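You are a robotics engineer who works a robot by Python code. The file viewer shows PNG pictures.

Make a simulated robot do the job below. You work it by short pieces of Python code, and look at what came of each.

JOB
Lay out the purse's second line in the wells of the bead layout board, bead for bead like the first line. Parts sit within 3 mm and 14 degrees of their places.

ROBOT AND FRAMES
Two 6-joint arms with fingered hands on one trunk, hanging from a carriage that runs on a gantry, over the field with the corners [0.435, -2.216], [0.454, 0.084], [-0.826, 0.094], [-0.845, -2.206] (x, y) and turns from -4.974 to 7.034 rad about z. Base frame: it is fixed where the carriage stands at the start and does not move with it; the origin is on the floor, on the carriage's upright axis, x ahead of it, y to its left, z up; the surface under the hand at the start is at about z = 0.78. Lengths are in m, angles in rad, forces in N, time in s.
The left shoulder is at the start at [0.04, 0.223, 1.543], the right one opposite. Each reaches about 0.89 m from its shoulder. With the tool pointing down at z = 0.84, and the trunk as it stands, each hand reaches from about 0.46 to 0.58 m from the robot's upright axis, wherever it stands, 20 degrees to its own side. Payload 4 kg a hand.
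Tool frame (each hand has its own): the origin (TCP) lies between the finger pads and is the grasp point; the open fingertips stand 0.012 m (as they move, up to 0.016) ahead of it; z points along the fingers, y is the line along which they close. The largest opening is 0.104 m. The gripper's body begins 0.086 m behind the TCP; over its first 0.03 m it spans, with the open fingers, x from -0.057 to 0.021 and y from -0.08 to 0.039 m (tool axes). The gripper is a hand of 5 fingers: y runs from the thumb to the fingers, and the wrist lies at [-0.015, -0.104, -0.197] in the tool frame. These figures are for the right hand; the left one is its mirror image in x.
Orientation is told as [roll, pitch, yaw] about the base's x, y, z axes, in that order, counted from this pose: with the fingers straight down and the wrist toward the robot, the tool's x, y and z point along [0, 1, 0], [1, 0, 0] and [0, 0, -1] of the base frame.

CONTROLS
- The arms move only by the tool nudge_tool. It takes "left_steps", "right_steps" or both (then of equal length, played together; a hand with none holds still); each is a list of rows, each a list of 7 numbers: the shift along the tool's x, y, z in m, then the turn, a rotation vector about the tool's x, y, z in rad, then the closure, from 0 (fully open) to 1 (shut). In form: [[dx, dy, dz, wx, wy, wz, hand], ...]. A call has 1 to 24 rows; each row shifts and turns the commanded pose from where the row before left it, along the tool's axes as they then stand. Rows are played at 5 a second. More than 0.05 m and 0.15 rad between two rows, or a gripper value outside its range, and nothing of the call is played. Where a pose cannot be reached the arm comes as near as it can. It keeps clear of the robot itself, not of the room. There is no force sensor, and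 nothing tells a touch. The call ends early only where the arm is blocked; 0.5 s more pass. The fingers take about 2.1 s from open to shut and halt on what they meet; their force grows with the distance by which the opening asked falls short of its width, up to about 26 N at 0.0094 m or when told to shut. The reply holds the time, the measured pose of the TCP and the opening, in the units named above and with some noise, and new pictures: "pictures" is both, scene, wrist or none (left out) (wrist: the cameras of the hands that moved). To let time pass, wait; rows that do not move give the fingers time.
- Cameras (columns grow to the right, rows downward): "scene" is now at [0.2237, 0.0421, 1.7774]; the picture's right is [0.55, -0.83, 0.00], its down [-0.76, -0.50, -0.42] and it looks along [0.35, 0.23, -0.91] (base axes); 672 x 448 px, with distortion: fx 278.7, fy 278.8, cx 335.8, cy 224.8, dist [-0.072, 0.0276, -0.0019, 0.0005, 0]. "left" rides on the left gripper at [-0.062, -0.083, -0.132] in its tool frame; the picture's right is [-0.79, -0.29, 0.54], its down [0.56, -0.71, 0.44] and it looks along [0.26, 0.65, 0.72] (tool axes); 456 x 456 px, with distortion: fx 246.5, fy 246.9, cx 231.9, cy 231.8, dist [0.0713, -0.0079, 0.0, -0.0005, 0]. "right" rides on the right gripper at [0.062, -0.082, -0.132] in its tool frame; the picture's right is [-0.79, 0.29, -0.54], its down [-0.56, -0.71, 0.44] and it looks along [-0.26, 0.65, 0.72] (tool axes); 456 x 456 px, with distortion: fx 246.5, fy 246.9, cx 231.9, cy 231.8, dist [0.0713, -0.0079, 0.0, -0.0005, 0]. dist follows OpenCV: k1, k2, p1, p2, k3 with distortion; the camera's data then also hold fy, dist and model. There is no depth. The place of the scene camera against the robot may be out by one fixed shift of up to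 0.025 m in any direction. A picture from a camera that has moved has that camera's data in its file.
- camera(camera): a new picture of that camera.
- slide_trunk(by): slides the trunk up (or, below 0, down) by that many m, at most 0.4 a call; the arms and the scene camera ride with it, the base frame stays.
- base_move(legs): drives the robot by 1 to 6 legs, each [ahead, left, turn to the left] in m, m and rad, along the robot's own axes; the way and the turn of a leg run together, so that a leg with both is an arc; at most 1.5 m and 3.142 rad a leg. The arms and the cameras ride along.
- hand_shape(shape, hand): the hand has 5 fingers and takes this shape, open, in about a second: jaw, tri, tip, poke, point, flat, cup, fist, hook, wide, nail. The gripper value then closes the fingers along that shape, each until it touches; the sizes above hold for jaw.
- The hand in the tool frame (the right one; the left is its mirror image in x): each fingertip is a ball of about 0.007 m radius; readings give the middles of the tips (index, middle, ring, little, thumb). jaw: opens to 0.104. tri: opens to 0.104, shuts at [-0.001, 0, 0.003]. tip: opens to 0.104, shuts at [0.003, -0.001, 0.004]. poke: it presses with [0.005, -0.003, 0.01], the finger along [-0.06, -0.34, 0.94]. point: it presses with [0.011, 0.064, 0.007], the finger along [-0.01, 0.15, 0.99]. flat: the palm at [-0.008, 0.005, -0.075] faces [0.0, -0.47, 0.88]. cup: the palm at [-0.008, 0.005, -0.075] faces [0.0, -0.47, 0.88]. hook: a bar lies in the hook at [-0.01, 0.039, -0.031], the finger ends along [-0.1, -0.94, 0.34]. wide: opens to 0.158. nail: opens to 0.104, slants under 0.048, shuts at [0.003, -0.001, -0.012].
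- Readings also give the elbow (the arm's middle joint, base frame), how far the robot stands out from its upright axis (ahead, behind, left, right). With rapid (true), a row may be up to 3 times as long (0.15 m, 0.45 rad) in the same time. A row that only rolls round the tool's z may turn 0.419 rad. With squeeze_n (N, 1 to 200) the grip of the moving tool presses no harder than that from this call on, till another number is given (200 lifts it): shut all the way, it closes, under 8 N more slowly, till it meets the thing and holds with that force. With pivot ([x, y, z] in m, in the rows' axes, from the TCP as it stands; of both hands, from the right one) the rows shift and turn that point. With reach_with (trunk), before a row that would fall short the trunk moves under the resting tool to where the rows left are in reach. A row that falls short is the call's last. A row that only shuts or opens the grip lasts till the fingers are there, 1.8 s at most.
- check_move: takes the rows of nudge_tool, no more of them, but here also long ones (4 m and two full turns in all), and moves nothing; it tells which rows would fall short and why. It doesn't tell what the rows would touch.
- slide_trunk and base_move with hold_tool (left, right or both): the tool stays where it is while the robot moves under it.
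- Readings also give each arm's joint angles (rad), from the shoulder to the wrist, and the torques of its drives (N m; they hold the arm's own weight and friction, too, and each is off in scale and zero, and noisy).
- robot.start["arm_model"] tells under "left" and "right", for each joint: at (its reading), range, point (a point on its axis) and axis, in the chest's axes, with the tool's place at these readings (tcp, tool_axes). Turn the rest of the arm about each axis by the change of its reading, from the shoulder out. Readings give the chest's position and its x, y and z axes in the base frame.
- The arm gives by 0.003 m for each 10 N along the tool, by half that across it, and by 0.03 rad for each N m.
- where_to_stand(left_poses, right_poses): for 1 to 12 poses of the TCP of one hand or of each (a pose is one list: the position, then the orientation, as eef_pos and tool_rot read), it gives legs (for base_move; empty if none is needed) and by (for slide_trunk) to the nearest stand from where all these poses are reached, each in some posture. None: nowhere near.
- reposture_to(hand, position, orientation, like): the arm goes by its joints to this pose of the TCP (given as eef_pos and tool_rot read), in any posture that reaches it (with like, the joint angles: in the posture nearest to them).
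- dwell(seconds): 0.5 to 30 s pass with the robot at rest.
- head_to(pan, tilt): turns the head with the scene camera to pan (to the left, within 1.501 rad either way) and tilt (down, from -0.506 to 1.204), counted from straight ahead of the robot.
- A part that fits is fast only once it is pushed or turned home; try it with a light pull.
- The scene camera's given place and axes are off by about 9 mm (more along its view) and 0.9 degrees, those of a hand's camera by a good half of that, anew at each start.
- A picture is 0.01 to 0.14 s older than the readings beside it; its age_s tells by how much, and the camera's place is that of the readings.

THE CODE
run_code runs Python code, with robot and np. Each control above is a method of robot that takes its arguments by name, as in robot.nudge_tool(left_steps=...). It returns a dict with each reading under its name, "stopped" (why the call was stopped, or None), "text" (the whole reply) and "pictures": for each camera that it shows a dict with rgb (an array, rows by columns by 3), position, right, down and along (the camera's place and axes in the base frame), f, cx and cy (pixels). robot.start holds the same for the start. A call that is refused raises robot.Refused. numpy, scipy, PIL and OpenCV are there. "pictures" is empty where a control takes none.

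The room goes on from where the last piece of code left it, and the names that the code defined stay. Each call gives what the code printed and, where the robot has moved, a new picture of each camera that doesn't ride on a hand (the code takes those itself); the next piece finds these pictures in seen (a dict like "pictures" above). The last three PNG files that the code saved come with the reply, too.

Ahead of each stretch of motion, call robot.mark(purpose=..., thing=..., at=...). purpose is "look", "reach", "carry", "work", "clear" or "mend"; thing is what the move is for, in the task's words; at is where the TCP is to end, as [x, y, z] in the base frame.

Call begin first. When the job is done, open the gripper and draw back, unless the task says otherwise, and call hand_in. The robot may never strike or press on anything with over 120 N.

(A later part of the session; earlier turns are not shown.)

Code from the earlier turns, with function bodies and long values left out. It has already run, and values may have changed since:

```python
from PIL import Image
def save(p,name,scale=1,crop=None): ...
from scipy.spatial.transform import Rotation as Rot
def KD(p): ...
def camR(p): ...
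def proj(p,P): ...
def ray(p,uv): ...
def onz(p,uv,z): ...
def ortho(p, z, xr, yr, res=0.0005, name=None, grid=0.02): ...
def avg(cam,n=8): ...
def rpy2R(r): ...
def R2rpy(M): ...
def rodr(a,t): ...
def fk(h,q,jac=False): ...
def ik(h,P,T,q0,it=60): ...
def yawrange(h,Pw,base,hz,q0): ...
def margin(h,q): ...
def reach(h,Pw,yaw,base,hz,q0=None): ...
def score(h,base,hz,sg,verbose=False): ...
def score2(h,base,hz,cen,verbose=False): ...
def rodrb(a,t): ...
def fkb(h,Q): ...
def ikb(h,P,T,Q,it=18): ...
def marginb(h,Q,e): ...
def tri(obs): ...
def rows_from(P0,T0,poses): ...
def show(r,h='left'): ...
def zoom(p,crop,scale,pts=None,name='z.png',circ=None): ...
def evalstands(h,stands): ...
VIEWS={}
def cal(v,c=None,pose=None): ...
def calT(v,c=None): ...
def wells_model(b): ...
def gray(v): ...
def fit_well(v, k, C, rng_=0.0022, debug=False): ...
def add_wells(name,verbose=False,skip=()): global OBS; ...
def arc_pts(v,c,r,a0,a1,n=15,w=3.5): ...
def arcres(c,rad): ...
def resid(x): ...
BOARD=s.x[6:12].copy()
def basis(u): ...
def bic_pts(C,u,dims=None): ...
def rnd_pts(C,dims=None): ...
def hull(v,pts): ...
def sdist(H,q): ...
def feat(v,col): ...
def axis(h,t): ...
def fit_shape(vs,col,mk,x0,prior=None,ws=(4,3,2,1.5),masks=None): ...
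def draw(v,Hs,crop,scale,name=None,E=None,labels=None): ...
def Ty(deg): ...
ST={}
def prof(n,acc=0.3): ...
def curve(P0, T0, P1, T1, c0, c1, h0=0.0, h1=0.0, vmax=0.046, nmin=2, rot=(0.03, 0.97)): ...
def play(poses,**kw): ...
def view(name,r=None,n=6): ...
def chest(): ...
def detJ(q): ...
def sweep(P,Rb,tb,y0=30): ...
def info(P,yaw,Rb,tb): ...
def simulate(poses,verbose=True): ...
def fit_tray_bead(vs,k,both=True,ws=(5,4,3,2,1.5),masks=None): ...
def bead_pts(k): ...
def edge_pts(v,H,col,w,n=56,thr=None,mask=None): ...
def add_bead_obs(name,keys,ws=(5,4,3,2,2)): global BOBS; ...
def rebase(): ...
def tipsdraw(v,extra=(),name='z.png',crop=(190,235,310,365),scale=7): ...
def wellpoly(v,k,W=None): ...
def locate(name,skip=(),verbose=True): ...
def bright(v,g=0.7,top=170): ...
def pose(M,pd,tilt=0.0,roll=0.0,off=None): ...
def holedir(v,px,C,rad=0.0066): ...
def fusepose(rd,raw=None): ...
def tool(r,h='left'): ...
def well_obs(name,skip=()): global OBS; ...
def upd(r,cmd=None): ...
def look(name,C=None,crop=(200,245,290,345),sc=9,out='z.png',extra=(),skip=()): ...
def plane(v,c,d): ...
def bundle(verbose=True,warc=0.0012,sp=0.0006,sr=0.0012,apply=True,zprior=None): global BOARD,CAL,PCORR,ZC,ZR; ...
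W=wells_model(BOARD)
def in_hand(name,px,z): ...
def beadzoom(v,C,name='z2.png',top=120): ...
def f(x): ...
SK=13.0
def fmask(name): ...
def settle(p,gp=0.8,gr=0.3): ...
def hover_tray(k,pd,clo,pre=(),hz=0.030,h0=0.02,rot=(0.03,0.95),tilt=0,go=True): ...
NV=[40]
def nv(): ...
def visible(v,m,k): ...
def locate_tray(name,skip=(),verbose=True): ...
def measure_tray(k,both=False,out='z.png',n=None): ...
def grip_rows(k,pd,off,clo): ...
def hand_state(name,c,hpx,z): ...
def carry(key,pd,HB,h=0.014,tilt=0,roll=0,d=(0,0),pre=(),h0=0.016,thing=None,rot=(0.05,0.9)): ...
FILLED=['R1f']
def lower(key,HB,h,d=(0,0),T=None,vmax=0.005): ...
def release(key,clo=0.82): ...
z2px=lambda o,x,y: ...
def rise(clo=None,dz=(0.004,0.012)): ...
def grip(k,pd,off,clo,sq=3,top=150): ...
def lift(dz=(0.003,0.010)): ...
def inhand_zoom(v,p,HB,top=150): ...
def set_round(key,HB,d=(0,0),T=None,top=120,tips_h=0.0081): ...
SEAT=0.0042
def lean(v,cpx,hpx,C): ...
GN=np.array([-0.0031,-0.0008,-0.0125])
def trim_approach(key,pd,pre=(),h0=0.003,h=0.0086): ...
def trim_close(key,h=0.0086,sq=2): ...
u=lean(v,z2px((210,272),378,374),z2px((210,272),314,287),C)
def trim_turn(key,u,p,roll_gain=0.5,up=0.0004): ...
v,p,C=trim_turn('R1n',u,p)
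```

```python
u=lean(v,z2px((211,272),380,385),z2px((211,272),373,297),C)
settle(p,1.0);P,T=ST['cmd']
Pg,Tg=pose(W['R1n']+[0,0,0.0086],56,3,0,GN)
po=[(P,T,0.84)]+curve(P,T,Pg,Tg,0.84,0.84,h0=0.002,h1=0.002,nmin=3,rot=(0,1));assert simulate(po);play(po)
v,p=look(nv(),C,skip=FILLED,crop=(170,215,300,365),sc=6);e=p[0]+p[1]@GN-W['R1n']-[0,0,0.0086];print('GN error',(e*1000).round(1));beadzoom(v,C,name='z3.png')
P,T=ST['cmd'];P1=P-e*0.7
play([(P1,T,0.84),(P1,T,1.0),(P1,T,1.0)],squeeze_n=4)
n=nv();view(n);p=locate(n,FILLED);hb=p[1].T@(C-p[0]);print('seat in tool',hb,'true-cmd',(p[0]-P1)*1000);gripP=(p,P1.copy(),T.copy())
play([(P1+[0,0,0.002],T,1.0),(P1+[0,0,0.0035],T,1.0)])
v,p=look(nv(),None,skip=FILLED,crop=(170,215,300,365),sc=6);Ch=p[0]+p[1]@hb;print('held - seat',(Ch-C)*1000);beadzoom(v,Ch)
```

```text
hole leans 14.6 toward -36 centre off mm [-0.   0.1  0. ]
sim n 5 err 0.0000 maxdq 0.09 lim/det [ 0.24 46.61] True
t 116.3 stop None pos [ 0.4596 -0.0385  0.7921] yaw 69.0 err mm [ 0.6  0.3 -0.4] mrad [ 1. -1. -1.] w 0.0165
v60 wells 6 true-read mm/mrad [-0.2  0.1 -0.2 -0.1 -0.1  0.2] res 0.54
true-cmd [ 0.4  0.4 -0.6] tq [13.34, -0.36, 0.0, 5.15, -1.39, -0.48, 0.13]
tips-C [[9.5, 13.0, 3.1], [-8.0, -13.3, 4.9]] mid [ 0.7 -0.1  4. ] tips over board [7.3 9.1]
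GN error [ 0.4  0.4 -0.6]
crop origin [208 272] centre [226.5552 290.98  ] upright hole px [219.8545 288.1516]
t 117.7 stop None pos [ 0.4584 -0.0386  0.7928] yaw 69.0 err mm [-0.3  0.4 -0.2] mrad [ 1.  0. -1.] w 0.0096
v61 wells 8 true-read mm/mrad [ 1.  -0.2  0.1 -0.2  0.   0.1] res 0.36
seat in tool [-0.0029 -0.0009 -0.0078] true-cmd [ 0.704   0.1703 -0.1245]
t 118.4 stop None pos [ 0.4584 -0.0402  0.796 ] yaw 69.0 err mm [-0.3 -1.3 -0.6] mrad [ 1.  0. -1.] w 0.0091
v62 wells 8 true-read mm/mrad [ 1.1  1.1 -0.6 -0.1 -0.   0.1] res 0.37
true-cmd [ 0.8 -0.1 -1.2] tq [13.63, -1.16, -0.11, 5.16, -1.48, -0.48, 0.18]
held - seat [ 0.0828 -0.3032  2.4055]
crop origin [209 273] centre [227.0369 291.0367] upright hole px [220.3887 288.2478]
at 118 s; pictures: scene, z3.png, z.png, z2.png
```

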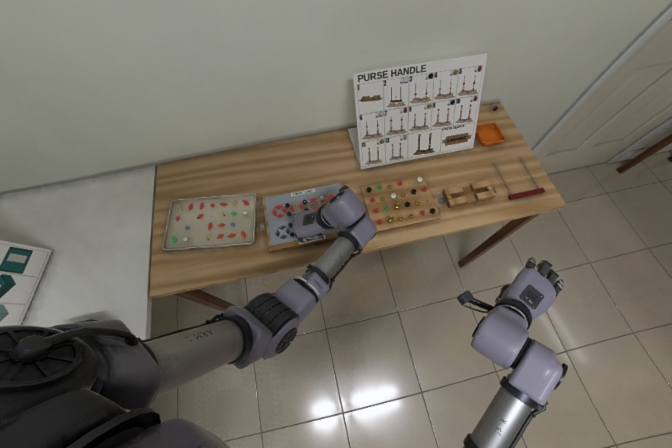

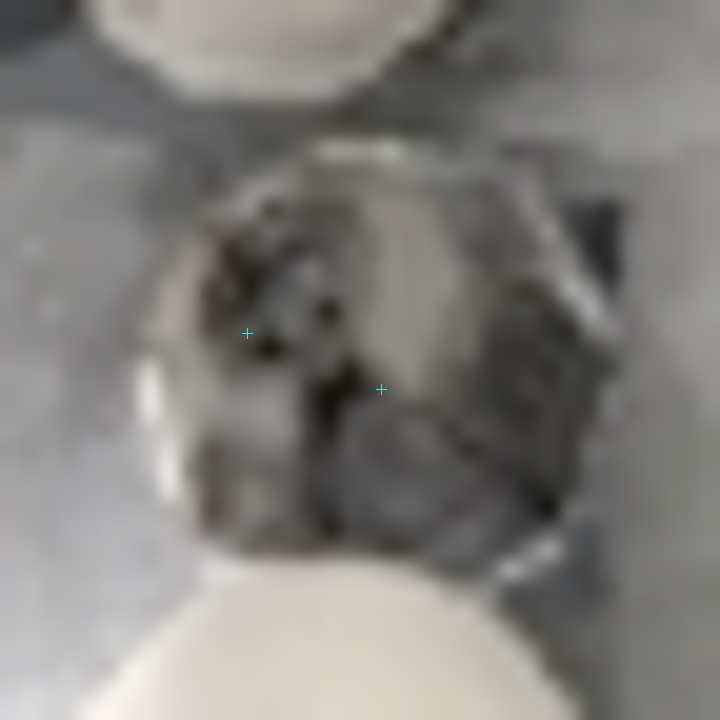

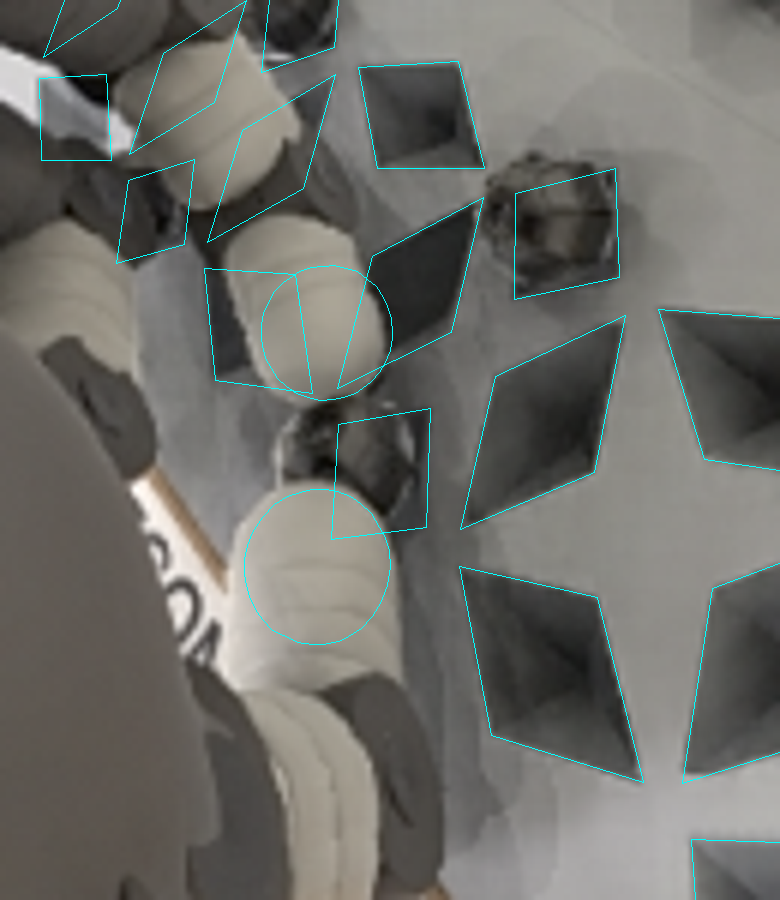

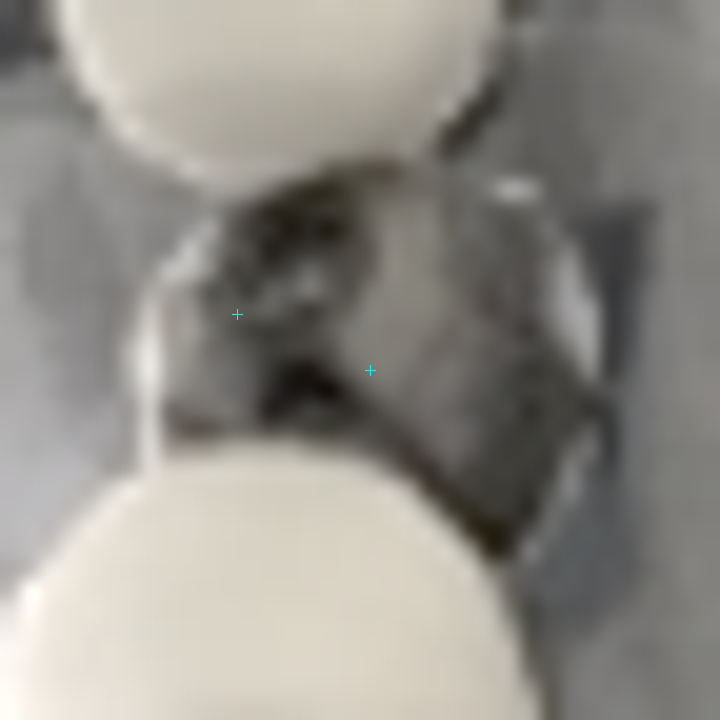

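```python
ims=[]
for nme in('v60','v61','v62'):
    ims.append(zoom(bright(VIEWS[nme],0.6,120),(211,274,245,308),11,name=None))
ims2=[zoom(bright(VIEWS[nme],0.6,120),(211,274,245,308),11,name=None) for nme in('v44','v45','v46')]
ims3=[zoom(bright(VIEWS[nme],0.6,120),(211,274,245,308),11,name=None) for nme in('v54','v55','v56')]
Image.fromarray(np.vstack([np.hstack(ims),np.hstack(ims2),np.hstack(ims3)])).save('z.png')
u=lean(v,z2px((209,273),370,380),z2px((209,273),293,255),Ch)
```

```text
hole leans 22.8 toward 8 centre off mm [-0.2 -0.2 -0.1]
at 118 s; pictures: z.png
```

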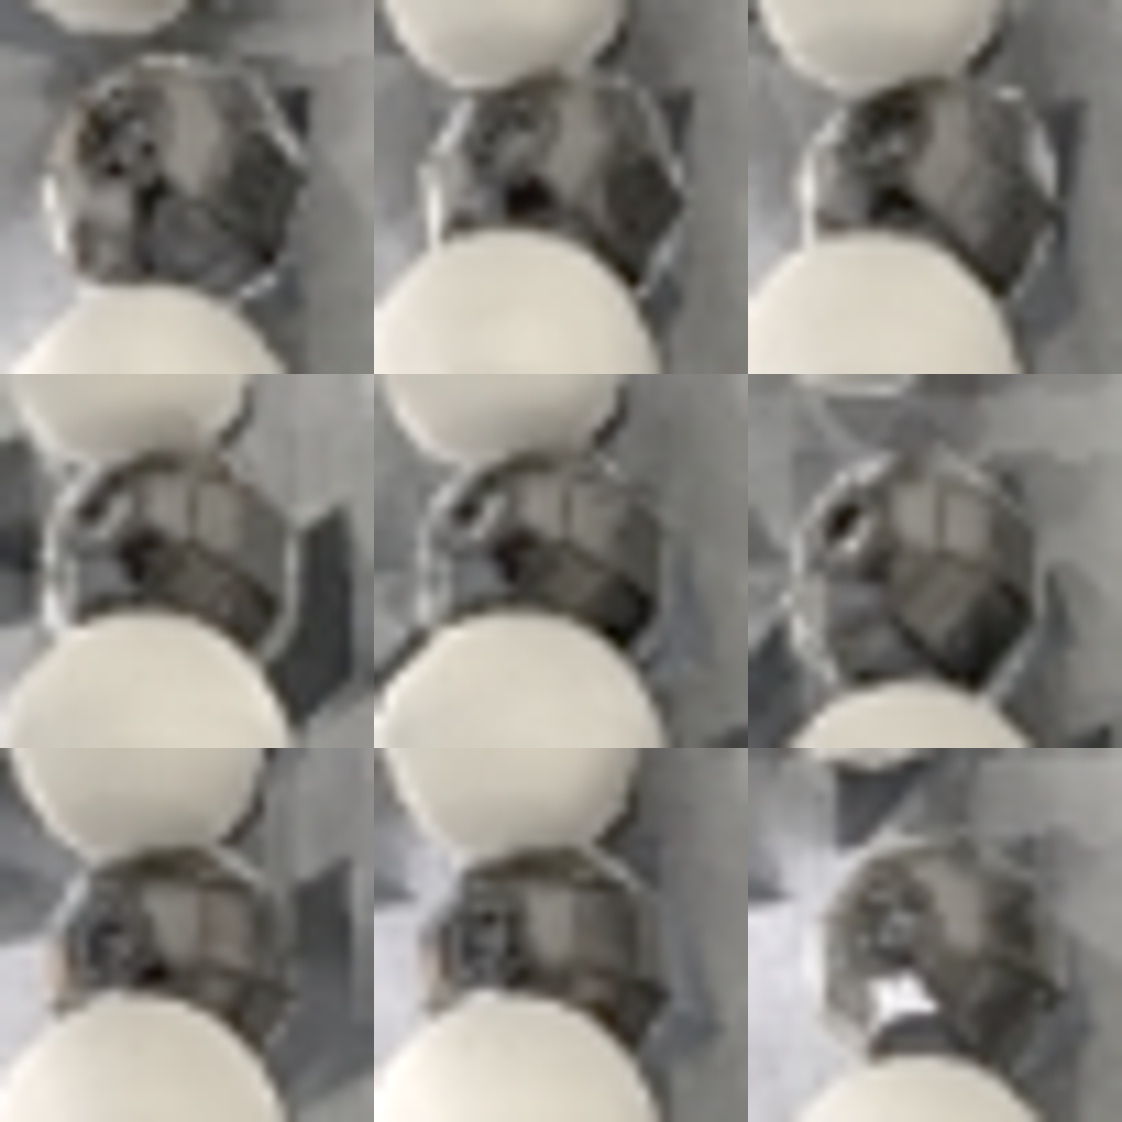

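```python
def upright_T(T,u,max_roll=7):
    a=T@np.array([-np.sin(np.radians(SK)),np.cos(np.radians(SK)),0]);a[2]=0;a/=np.linalg.norm(a)
    w=np.cross(u,[0,0,1.]);w=w/np.linalg.norm(w)*np.arccos(u[2]);wa=a*(w@a);wb=w-wa;nb=np.linalg.norm(wb);g=min(1,np.radians(max_roll)/nb)
    Rr=Rot.from_rotvec(wa+g*wb).as_matrix();u2=Rr@u;print('tilt',np.degrees(w@a).round(1),'roll',np.degrees(nb*g).round(1),'left over',np.degrees(np.arcsin(u2[:2])).round(1));return Rr@T,u2
settle(p,1.0);HB=p[1].T@(Ch+np.array([-0.0002,-0.0002,-0.0001])-p[0])
T2,u2=upright_T(ST['cmd'][1],u)
P,T=ST['cmd'];d=u2[:2]*0.003
po=curve(P,T,W['R1n']+[d[0],d[1],0.0075]-T2@HB,T2,1,1,nmin=3,rot=(0,1));assert simulate(po);play(po)
v,p=look(nv(),None,skip=FILLED,crop=(170,215,300,365),sc=6);Ch=p[0]+p[1]@HB;print('held - well',(Ch-W['R1n'])*1000);beadzoom(v,Ch)
```

```text
tilt -17.0 roll 7.0 left over [4.6 6.6]
sim n 3 err 0.0000 maxdq 0.11 lim/det [ 0.23 47.56] True
t 119.4 stop None pos [ 0.4615 -0.0389  0.7978] yaw 69.6 err mm [-0.8 -0.1  2. ] mrad [ 2. -2. -0.] w 0.009
v63 wells 9 true-read mm/mrad [-0.3  0.1 -1.5 -0.2  0.1  0.1] res 0.31
true-cmd [-1.1 -0.1  0.6] tq [11.03, -2.14, 0.16, 5.52, -1.59, -0.2, 0.14]
held - well [-0.8968  0.2789  8.05  ]
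crop origin [209 273] centre [227.1069 291.5359] upright hole px [223.2358 286.6055]
at 119 s; pictures: scene, z.png, z2.png
```

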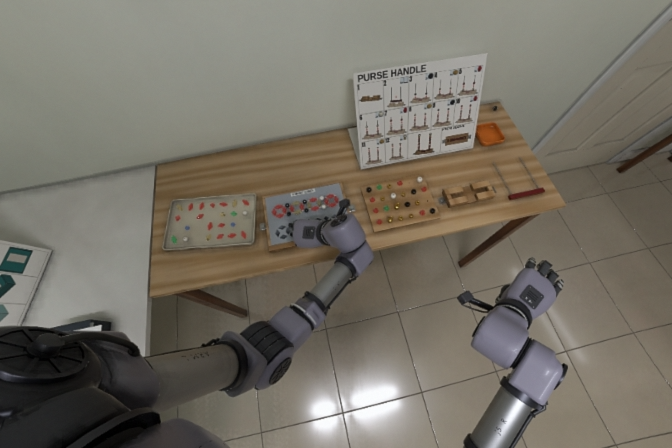

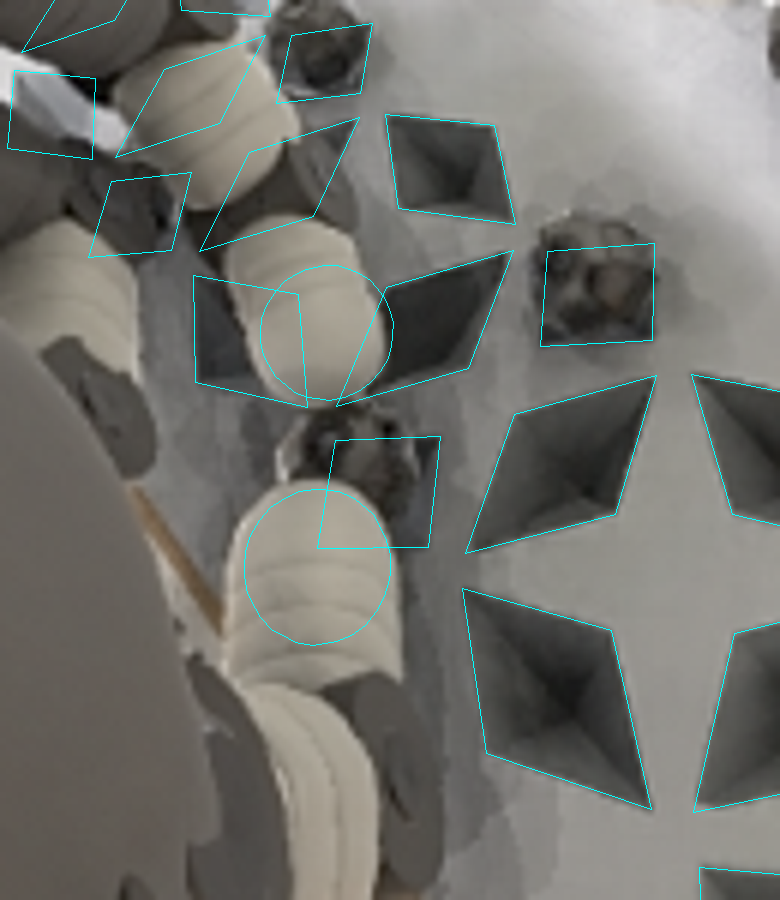

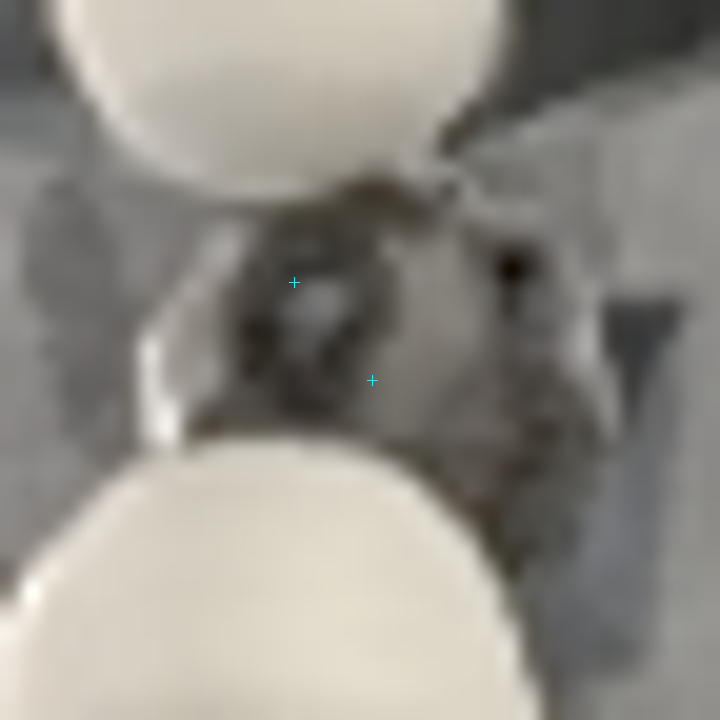

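```python
settle(p,1.0);HB=in_hand('v63',z2px((209,273),378,402),HB[2]+0.0003);print(HB)
v,p,C=set_round('R1n',HB,tips_h=0.0076)
```

```text
[-0.0026 -0.0018 -0.0074]
set height 0.004
t 120.0 stop None pos [ 0.4615 -0.0382  0.7934] yaw 69.7 err mm [-0.9  0.4  0.8] mrad [2. 1. 0.] w 0.0093
v64 wells 9 true-read mm/mrad [ 1.  -0.4  0.7 -0.1 -0.1  0.7] res 0.37
error mm [0.2 0.1 1.5] [10.14, -0.72, 0.03, 4.98, -1.28, -0.28, 0.15]
t 121.5 stop None pos [ 0.4621 -0.0377  0.7927] yaw 69.7 err mm [-0.2  1.   0.1] mrad [2. 1. 1.] w 0.0192
v65 wells 8 true-read mm/mrad [ 0.7 -0.5 -0.1 -0.1 -0.   0.2] res 0.29
true-cmd [ 0.4  0.5 -0.1] tq [11.22, -1.94, -0.14, 5.59, -1.5, -0.3, 0.13]
tips-C [[9.1, 15.5, 6.8], [-9.9, -14.1, 4.7]] mid [-0.4  0.7  5.8] tips over board [11.   8.9]
crop origin [209 275] centre [227.1038 293.3933] upright hole px [223.19   288.5019]
at 122 s; pictures: scene, z.png, z2.png
```

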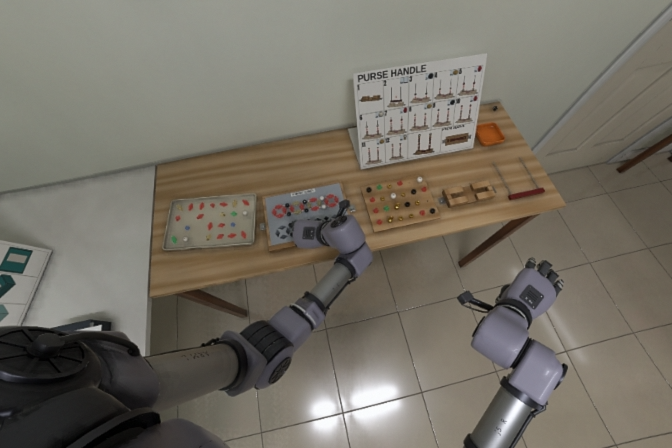

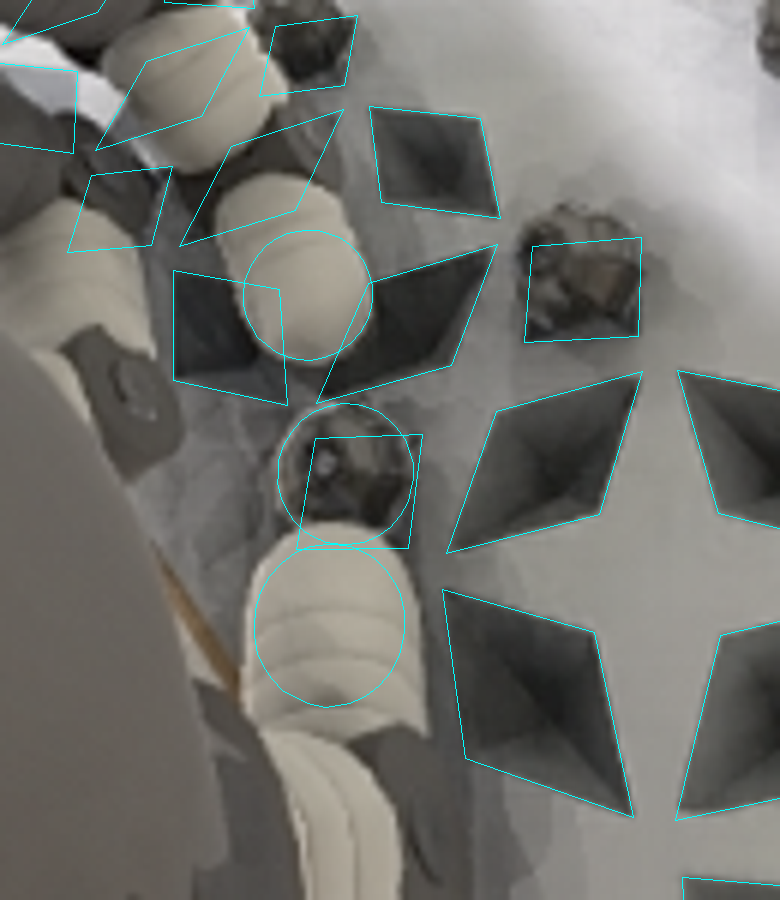

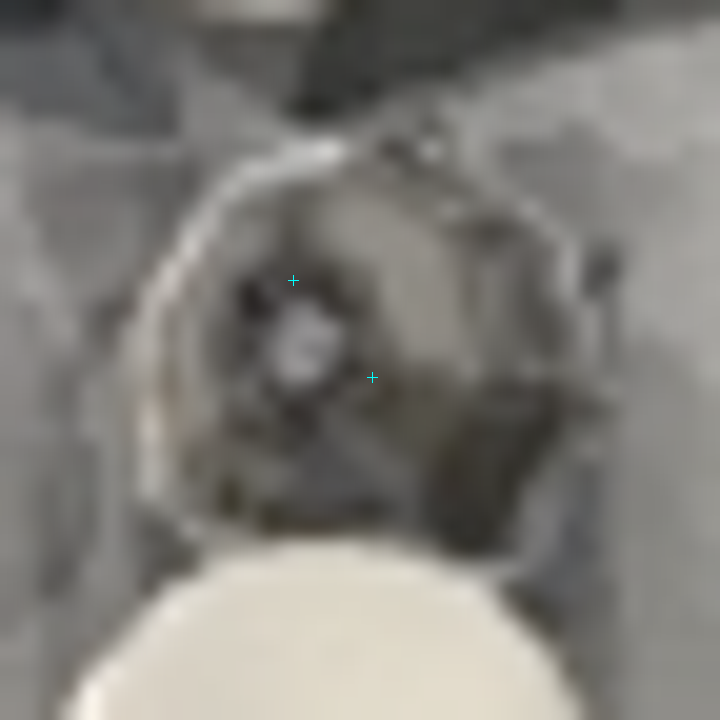

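```python
uR1n=lean(v,z2px((209,275),370,378),z2px((209,275),303,347),C)
settle(p,1.0);P,T=ST['cmd']
Pg,Tg=pose(W['R1f']+[0,0,0.0094],92,0,0,GN)
po=curve(P,T,Pg,Tg,0.82,0.82,h0=0.014,h1=0.014,rot=(0.05,0.9),nmin=3,vmax=0.02);print(simulate(po))
for a,b,c in po:
    tp=a+np.array([[-0.007,0.015,-0.012],[0,-0.018,-0.0127]])@b.T
    print([np.round(np.linalg.norm(tp-(W[k]+[0,0,SEAT]),axis=1)*1000).tolist() for k in('R1n','R1f')],np.round((tp[:,2]-BOARD[2])*1000).tolist())
```

```text
hole leans 18.2 toward -119 centre off mm [-0.1  0.   0. ]
sim n 8 err 0.0000 maxdq 0.13 lim/det [ 0.14 32.93] True
True
[[19.0, 17.0], [29.0, 43.0]] [13.0, 9.0]
[[23.0, 19.0], [30.0, 42.0]] [18.0, 15.0]
[[28.0, 23.0], [30.0, 37.0]] [22.0, 21.0]
[[33.0, 28.0], [28.0, 32.0]] [24.0, 23.0]
[[36.0, 34.0], [24.0, 26.0]] [22.0, 22.0]
[[37.0, 38.0], [20.0, 22.0]] [16.0, 17.0]
[[36.0, 38.0], [18.0, 19.0]] [11.0, 12.0]
[[36.0, 38.0], [17.0, 18.0]] [9.0, 10.0]
at 122 s; pictures: none, as the robot has not moved
```

```python
import time
s=avg('scene',8);save(s,'s.png',2)
n=nv();v=view(n);save(bright(v),'l.png',2)
print(ST['cmd'][0],ST['c'],ST['r']['left_joint angles'])
```

```text
[ 0.4628 -0.0382  0.7926] 0.82 [0.178, -0.171, 0.0, 1.141, -0.902, -1.546, 2.299]
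at 122 s; pictures: s.png, l.png
```

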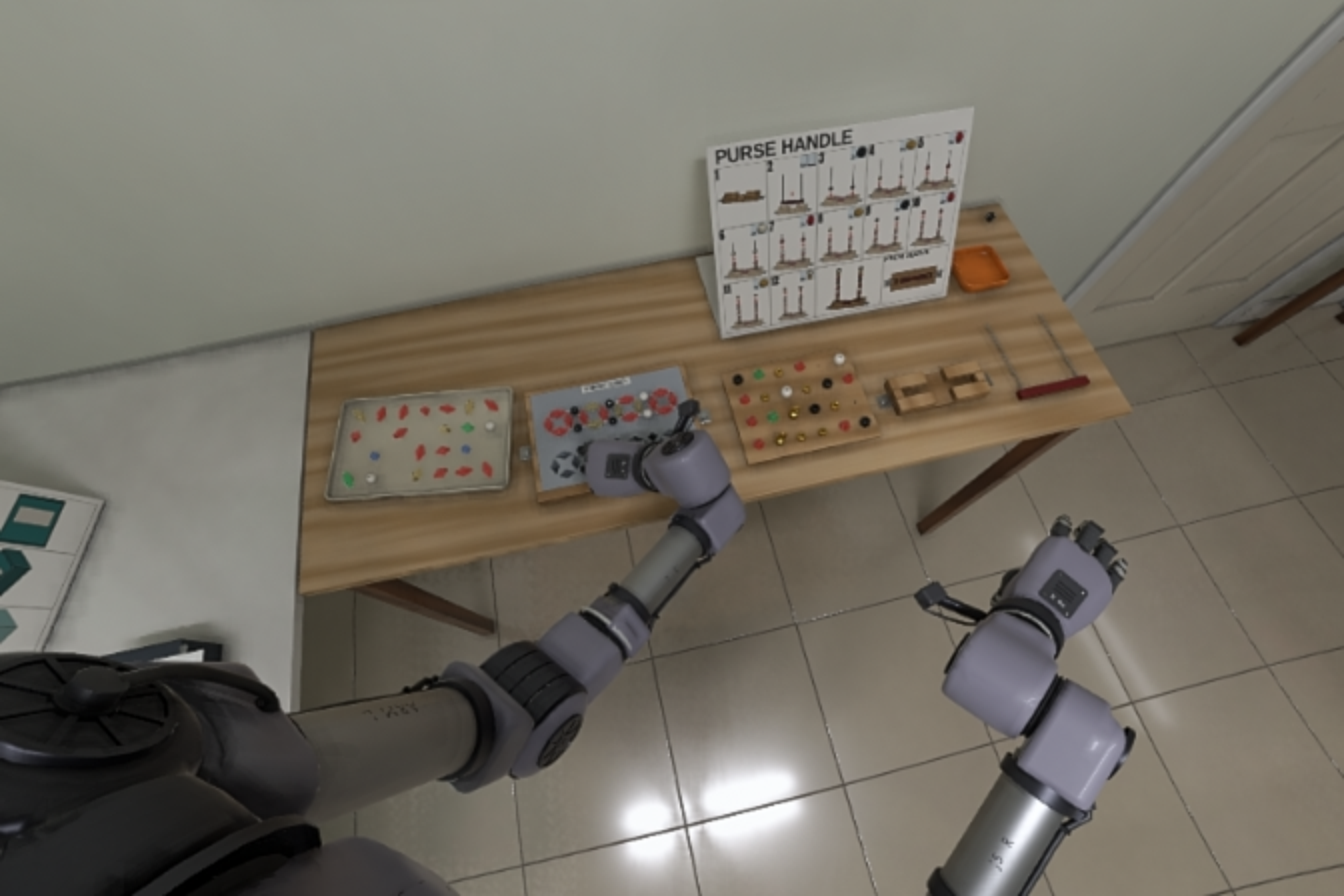

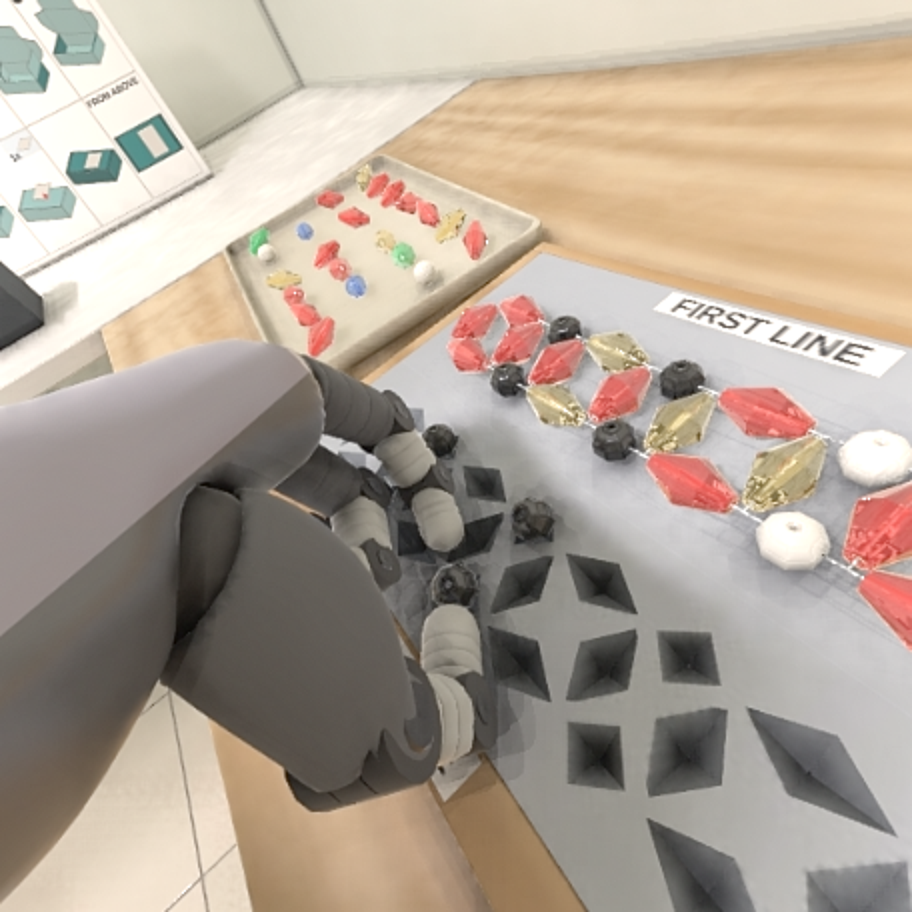

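```python
print(len(po),Pg,np.degrees(R2rpy(Tg)))
assert simulate(po)
print([int(round(((a+b@GN)[2]-BOARD[2])*1000)) for a,b,c in po])
robot.mark(purpose='mend',thing='black round bead, to stand its hole upright in its well',at=[float(t) for t in Pg])
play(po);C=W['R1f']+[0,0,SEAT]
v,p=look(nv(),C,skip=FILLED,crop=(170,215,300,365),sc=6);print('GN-well',((p[0]+p[1]@GN-W['R1f'])*1000).round(1));beadzoom(v,C)
```

```text
8 [ 0.4909 -0.041   0.7932] [  0.   0. 105.]
sim n 8 err 0.0000 maxdq 0.13 lim/det [ 0.14 32.93] True
[11, 16, 22, 23, 22, 17, 11, 9]
t 123.4 stop None pos [ 0.4908 -0.0403  0.7933] yaw 105.3 err mm [-0.1  0.7  0.1] mrad [ 2. -3.  5.] w 0.019
v67 wells 3 true-read mm/mrad [ 1.  -0.1  0.5  0.1 -0.   0.2] res 0.21
true-cmd [0.9 0.7 0.6] tq [16.55, 1.34, 0.12, 5.22, -1.29, -0.66, 0.1]
tips-C [[0.2, 17.7, 5.7], [2.0, -16.9, 6.4]] mid [1.1 0.4 6. ] tips over board [ 9.9 10.6]
GN-well [ 0.9  0.6 10. ]
crop origin [209 274] centre [227.1185 292.562 ] upright hole px [220.9984 289.6255]
at 123 s; pictures: scene, z.png, z2.png
```

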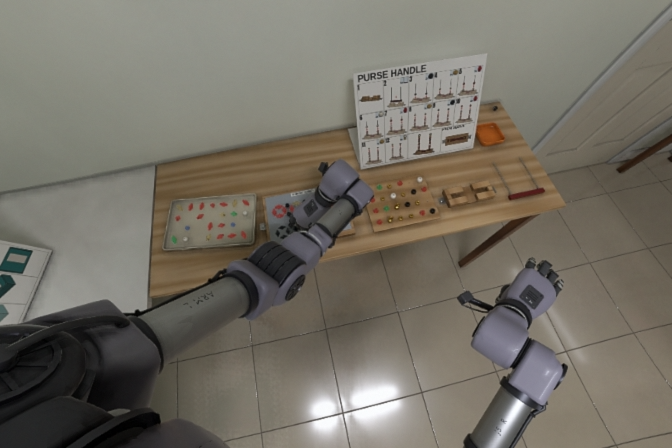

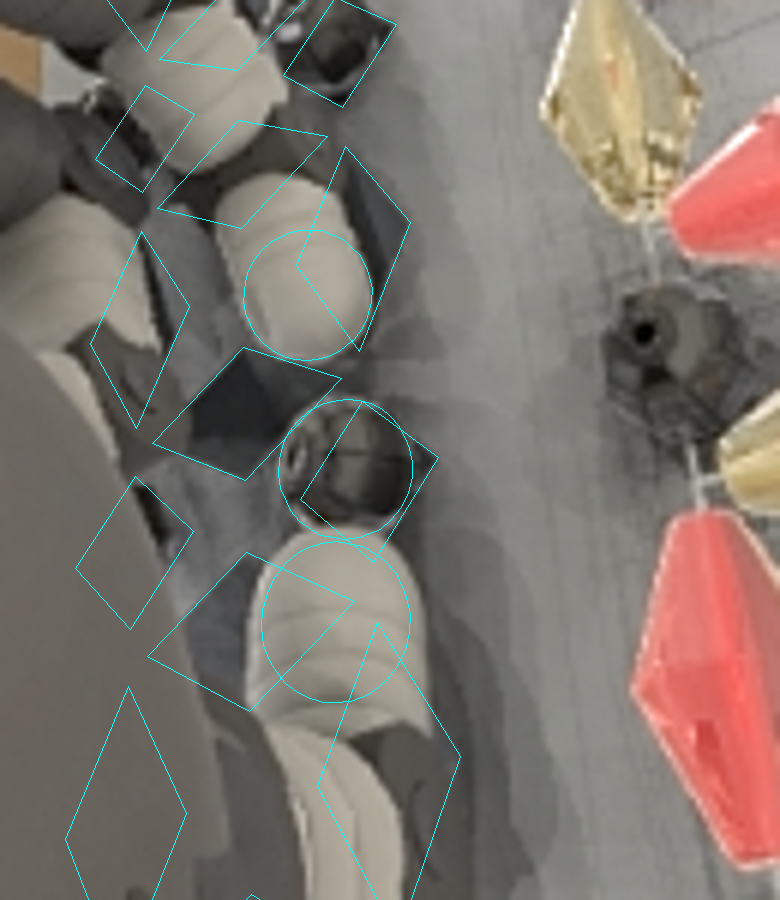

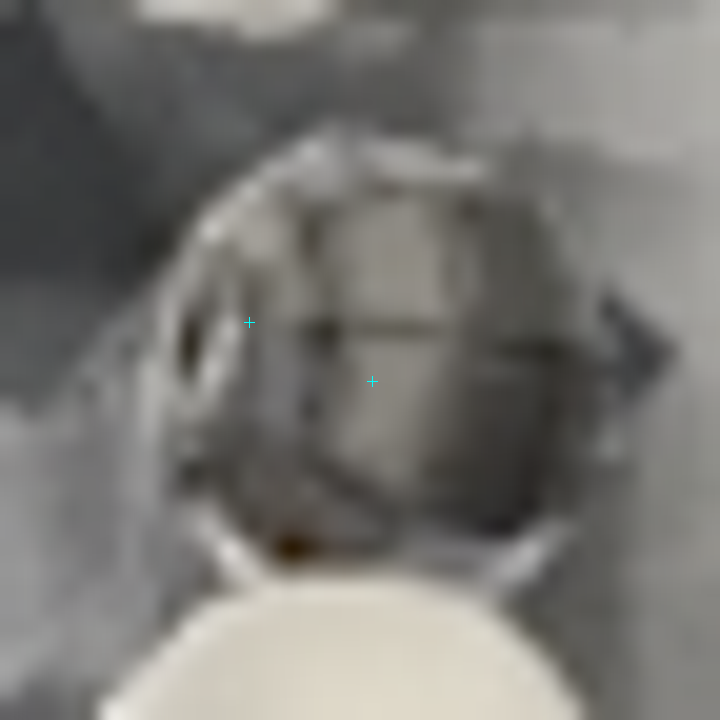

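```python
o=(209,274)
u=lean(v,z2px(o,375,375),z2px(o,194,345),C)
u2=lean(v,z2px(o,372,381),z2px(o,200,345),C)
print(np.degrees(np.arcsin(u[:2])),np.degrees(np.arcsin(u2[:2])))
```

```text
hole leans 22.6 toward -178 centre off mm [0.1 0.2 0. ]
hole leans 18.3 toward -178 centre off mm [-0.  0.  0.]
[-22.6188  -0.6421] [-18.3063  -0.4847]
at 123 s; pictures: none, as the robot has not moved
```

```python
n=nv();view(n);p=locate(n,FILLED);settle(p,1.0);print((p[0]+p[1]@GN-W['R1f'])*1000)
Pg,Tg=pose(W['R1f']+[0,0,0.0089],92,0,0,GN)
r=play([(Pg,Tg,0.82),(Pg,Tg,1.0),(Pg,Tg,1.0)],squeeze_n=4)
v,p=look(nv(),C,skip=FILLED,crop=(170,215,300,365),sc=6);beadzoom(v,C);HB=p[1].T@(C-p[0]);print('HB',HB)
```

```text
v68 wells 3 true-read mm/mrad [ 1.  -0.1  0.5  0.1 -0.   0.1] res 0.18
[ 0.8773  0.6477 10.0516]
t 124.9 stop None pos [ 0.4905 -0.0414  0.7926] yaw 105.0 err mm [-0.5 -0.3 -0.1] mrad [ 0. -5.  1.] w 0.0091
v69 wells 3 true-read mm/mrad [ 0.9  0.7 -0.5  0.3  0.   0.7] res 0.4
true-cmd [ 0.4  0.4 -0.5] tq [16.03, 0.85, 0.13, 4.86, -0.96, -0.49, 0.11]
tips-C [[2.2, 12.5, 3.6], [0.5, -12.4, 4.3]] mid [1.3 0.1 3.9] tips over board [7.8 8.5]
crop origin [208 273] centre [226.2778 291.2384] upright hole px [220.0952 288.2526]
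HB [-0.0026 -0.0011 -0.0083]
at 125 s; pictures: scene, z.png, z2.png
```

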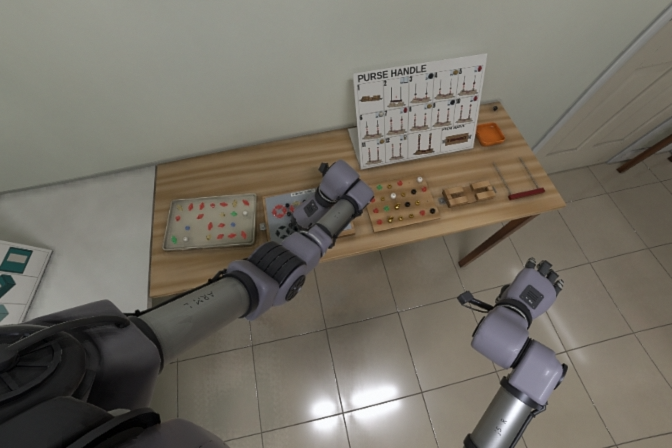

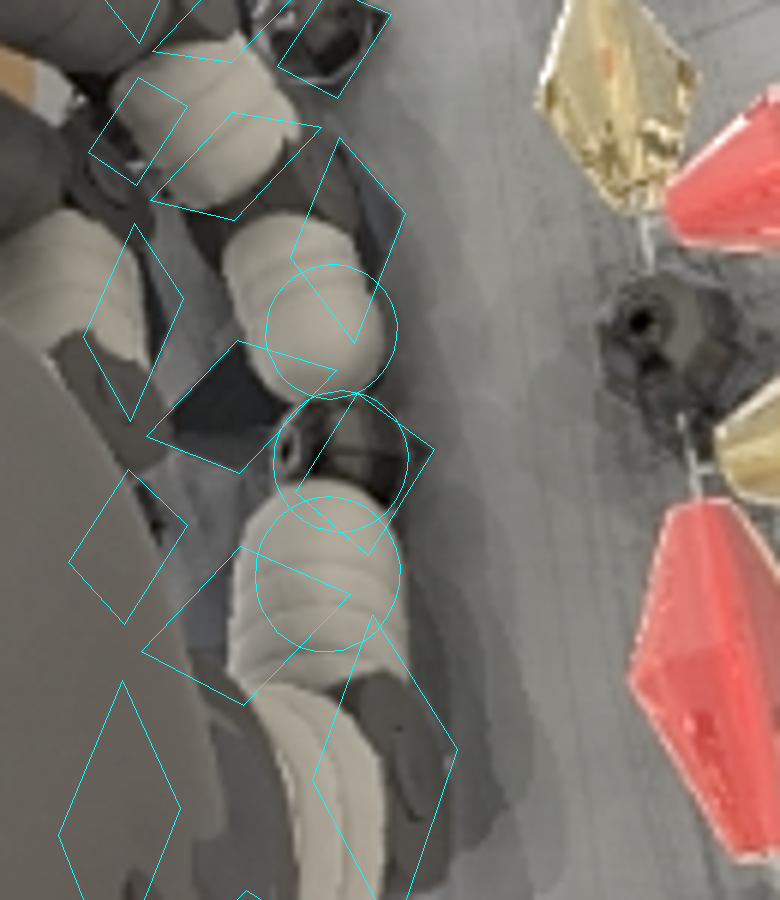

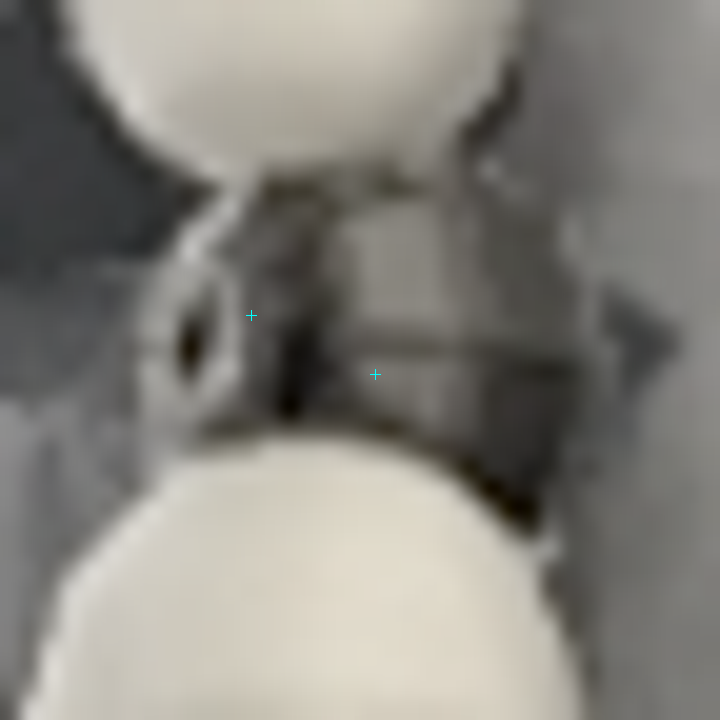

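```python
nn='v%d'%NV[0]
HB=in_hand(nn,z2px((208,273),365,368),-0.0085);print(HB)
settle(p,0.8)
P,T=ST['cmd'];C0=P+T@HB;print((C0-W['R1f'])*1000)
po=[]
for t,h in [(0,0.0060),(6,0.0072),(13,0.0074),(20,0.0072)]:
    Pp,Tp=pose(W['R1f']+[0,0,h],92,t,0,HB);po.append((Pp,Tp,1.0))
assert simulate(po)
play(po)
n=nv();v,p=look(n,None,skip=FILLED,crop=(170,215,300,365),sc=6);print('bead-well',((p[0]+p[1]@HB-W['R1f'])*1000).round(1));inhand_zoom(v,p,HB,top=120)
```

```text
[-0.0024 -0.0008 -0.0085]
[-0.3057  0.1486  4.4824]
sim n 4 err 0.0230 maxdq 0.31 lim/det [0.1 5. ] False
Traceback (most recent call last):
  File "code105", line 8, in <module>
    assert simulate(po)
           ~~~~~~~~^^^^
AssertionError
at 125 s; pictures: none, as the robot has not moved
```

```python
for pdf in (85,78,70,60):
    P,T=ST['cmd'];po=[(P+[0,0,0.0018],T,1.0)]
    N=max(3,int(np.ceil(np.hypot(20,92-pdf)/7.5)))
    for i in range(1,N+1):
        w=i/N;Pp,Tp=pose(W['R1f']+[0,0,0.0074],92+(pdf-92)*w,20*w,0,HB);po.append((Pp,Tp,1.0))
    print(pdf,simulate(po))
```

```text
sim n 4 err 0.0228 maxdq 0.44 lim/det [ 0.07 -3.1 ] False
85 False
sim n 5 err 0.0134 maxdq 0.31 lim/det [0.13 2.13] False
78 False
sim n 5 err 0.0116 maxdq 0.20 lim/det [0.13 3.3 ] False
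70 False
sim n 7 err 0.0000 maxdq 0.11 lim/det [ 0.15 18.69] True
60 True
at 125 s; pictures: none, as the robot has not moved
```

```python
pdf=55;P,T=ST['cmd'];po=[(P+[0,0,0.002],T,1.0)];N=6
for i in range(1,N+1):
    w=i/N;Pp,Tp=pose(W['R1f']+[0,0,0.0085 if i<N else 0.0075],92+(pdf-92)*w,20*w**1.3,0,HB);po.append((Pp,Tp,1.0))
assert simulate(po)
play(po)
n=nv();v,p=look(n,None,skip=FILLED,crop=(170,215,300,365),sc=6);print('bead-well',((p[0]+p[1]@HB-W['R1f'])*1000).round(1));inhand_zoom(v,p,HB,top=120)
```

```text
sim n 7 err 0.0000 maxdq 0.12 lim/det [ 0.15 25.64] True
t 126.9 stop None pos [ 0.4882 -0.0386  0.7975] yaw 67.2 err mm [-1.7 -0.9  0.8] mrad [ 0.  4. -2.] w 0.0083
v70 wells 4 true-read mm/mrad [ 0.9 -0.2 -0.5 -0.1  0.   0. ] res 0.43
true-cmd [-0.8 -1.1  0.2] tq [16.89, 0.66, -0.09, 4.52, -1.23, -0.76, 0.14]
bead-well [-0.7 -1.1  7.7]
at 127 s; pictures: scene, z.png, z2.png
```

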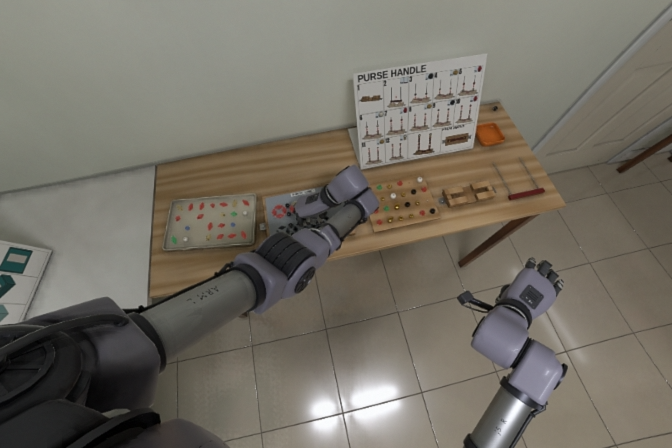

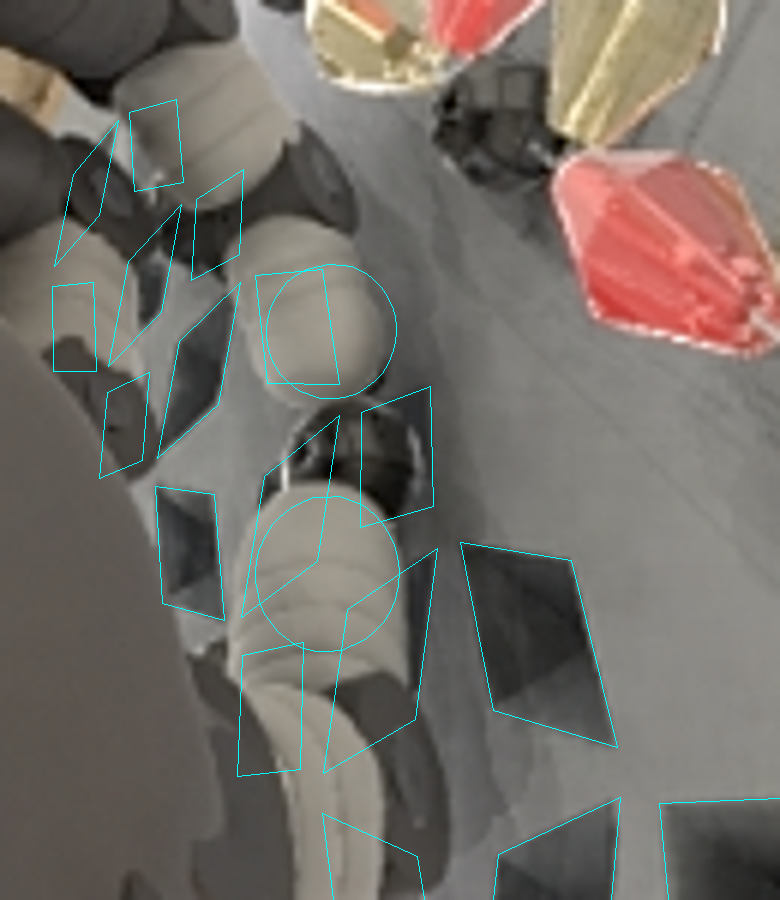

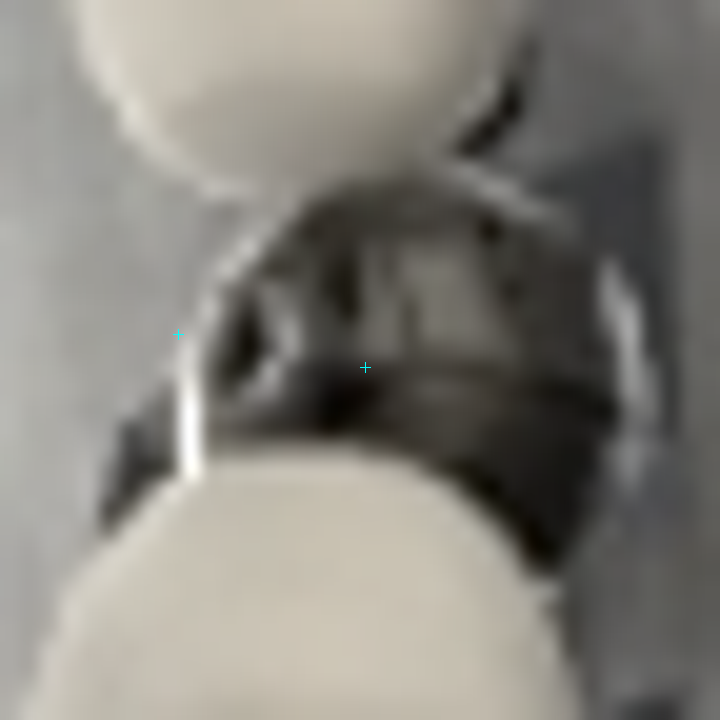

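```python
o=(208,273)
print(ST['r']['left_fingertips'], VIEWS['v69']['rd']['left_fingertips'])
for z in (-0.0085,-0.0075,-0.0068):
    HB2,ut,la,lb=hand_state(n,z2px(o,415,392),z2px(o,243,345),z)
    uw=p[1]@ut;print(z,'world lean',np.degrees(np.arccos(uw[2])),np.degrees(np.arctan2(uw[1],uw[0])),'bead-well',(p[0]+p[1]@HB2-W['R1f'])*1000)
hand_state('v69',z2px(o,365,368),z2px(o,193,345),-0.0085)
zoom(bright(avg('left',16),0.6,110),(208,273,248,313),20,name='z2.png');
```

```text
[[-0.008, 0.0104, -0.0119], [0.0096, -0.0043, -0.0545], [0.0267, -0.0058, -0.0626], [0.0423, -0.0086, -0.0671], [0.0001, -0.0132, -0.0126]] [[-0.008, 0.0104, -0.0119], [0.0098, -0.0036, -0.0533], [0.0258, -0.007, -0.0604], [0.0419, -0.0104, -0.0659], [0.0001, -0.0132, -0.0126]]
HB [-0.0038 -0.0025 -0.0085] lean toward index 0.9, toward little finger 13.9
-0.0085 world lean 6.4406325854201745 -25.80861159539817 bead-well [-0.157  -3.0695  7.1291]
HB [-0.0033 -0.0019 -0.0075] lean toward index 1.2, toward little finger 14.4
-0.0075 world lean 5.984704084751207 -22.174113176738448 bead-well [-0.6483 -2.1536  6.4043]
HB [-0.003  -0.0014 -0.0068] lean toward index 1.4, toward little finger 14.7
-0.0068 world lean 5.678206337604022 -19.25639992231595 bead-well [-0.9922 -1.5124  5.8969]
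HB [-0.0024 -0.0008 -0.0085] lean toward index -5.0, toward little finger 14.8
at 127 s; pictures: z2.png
```

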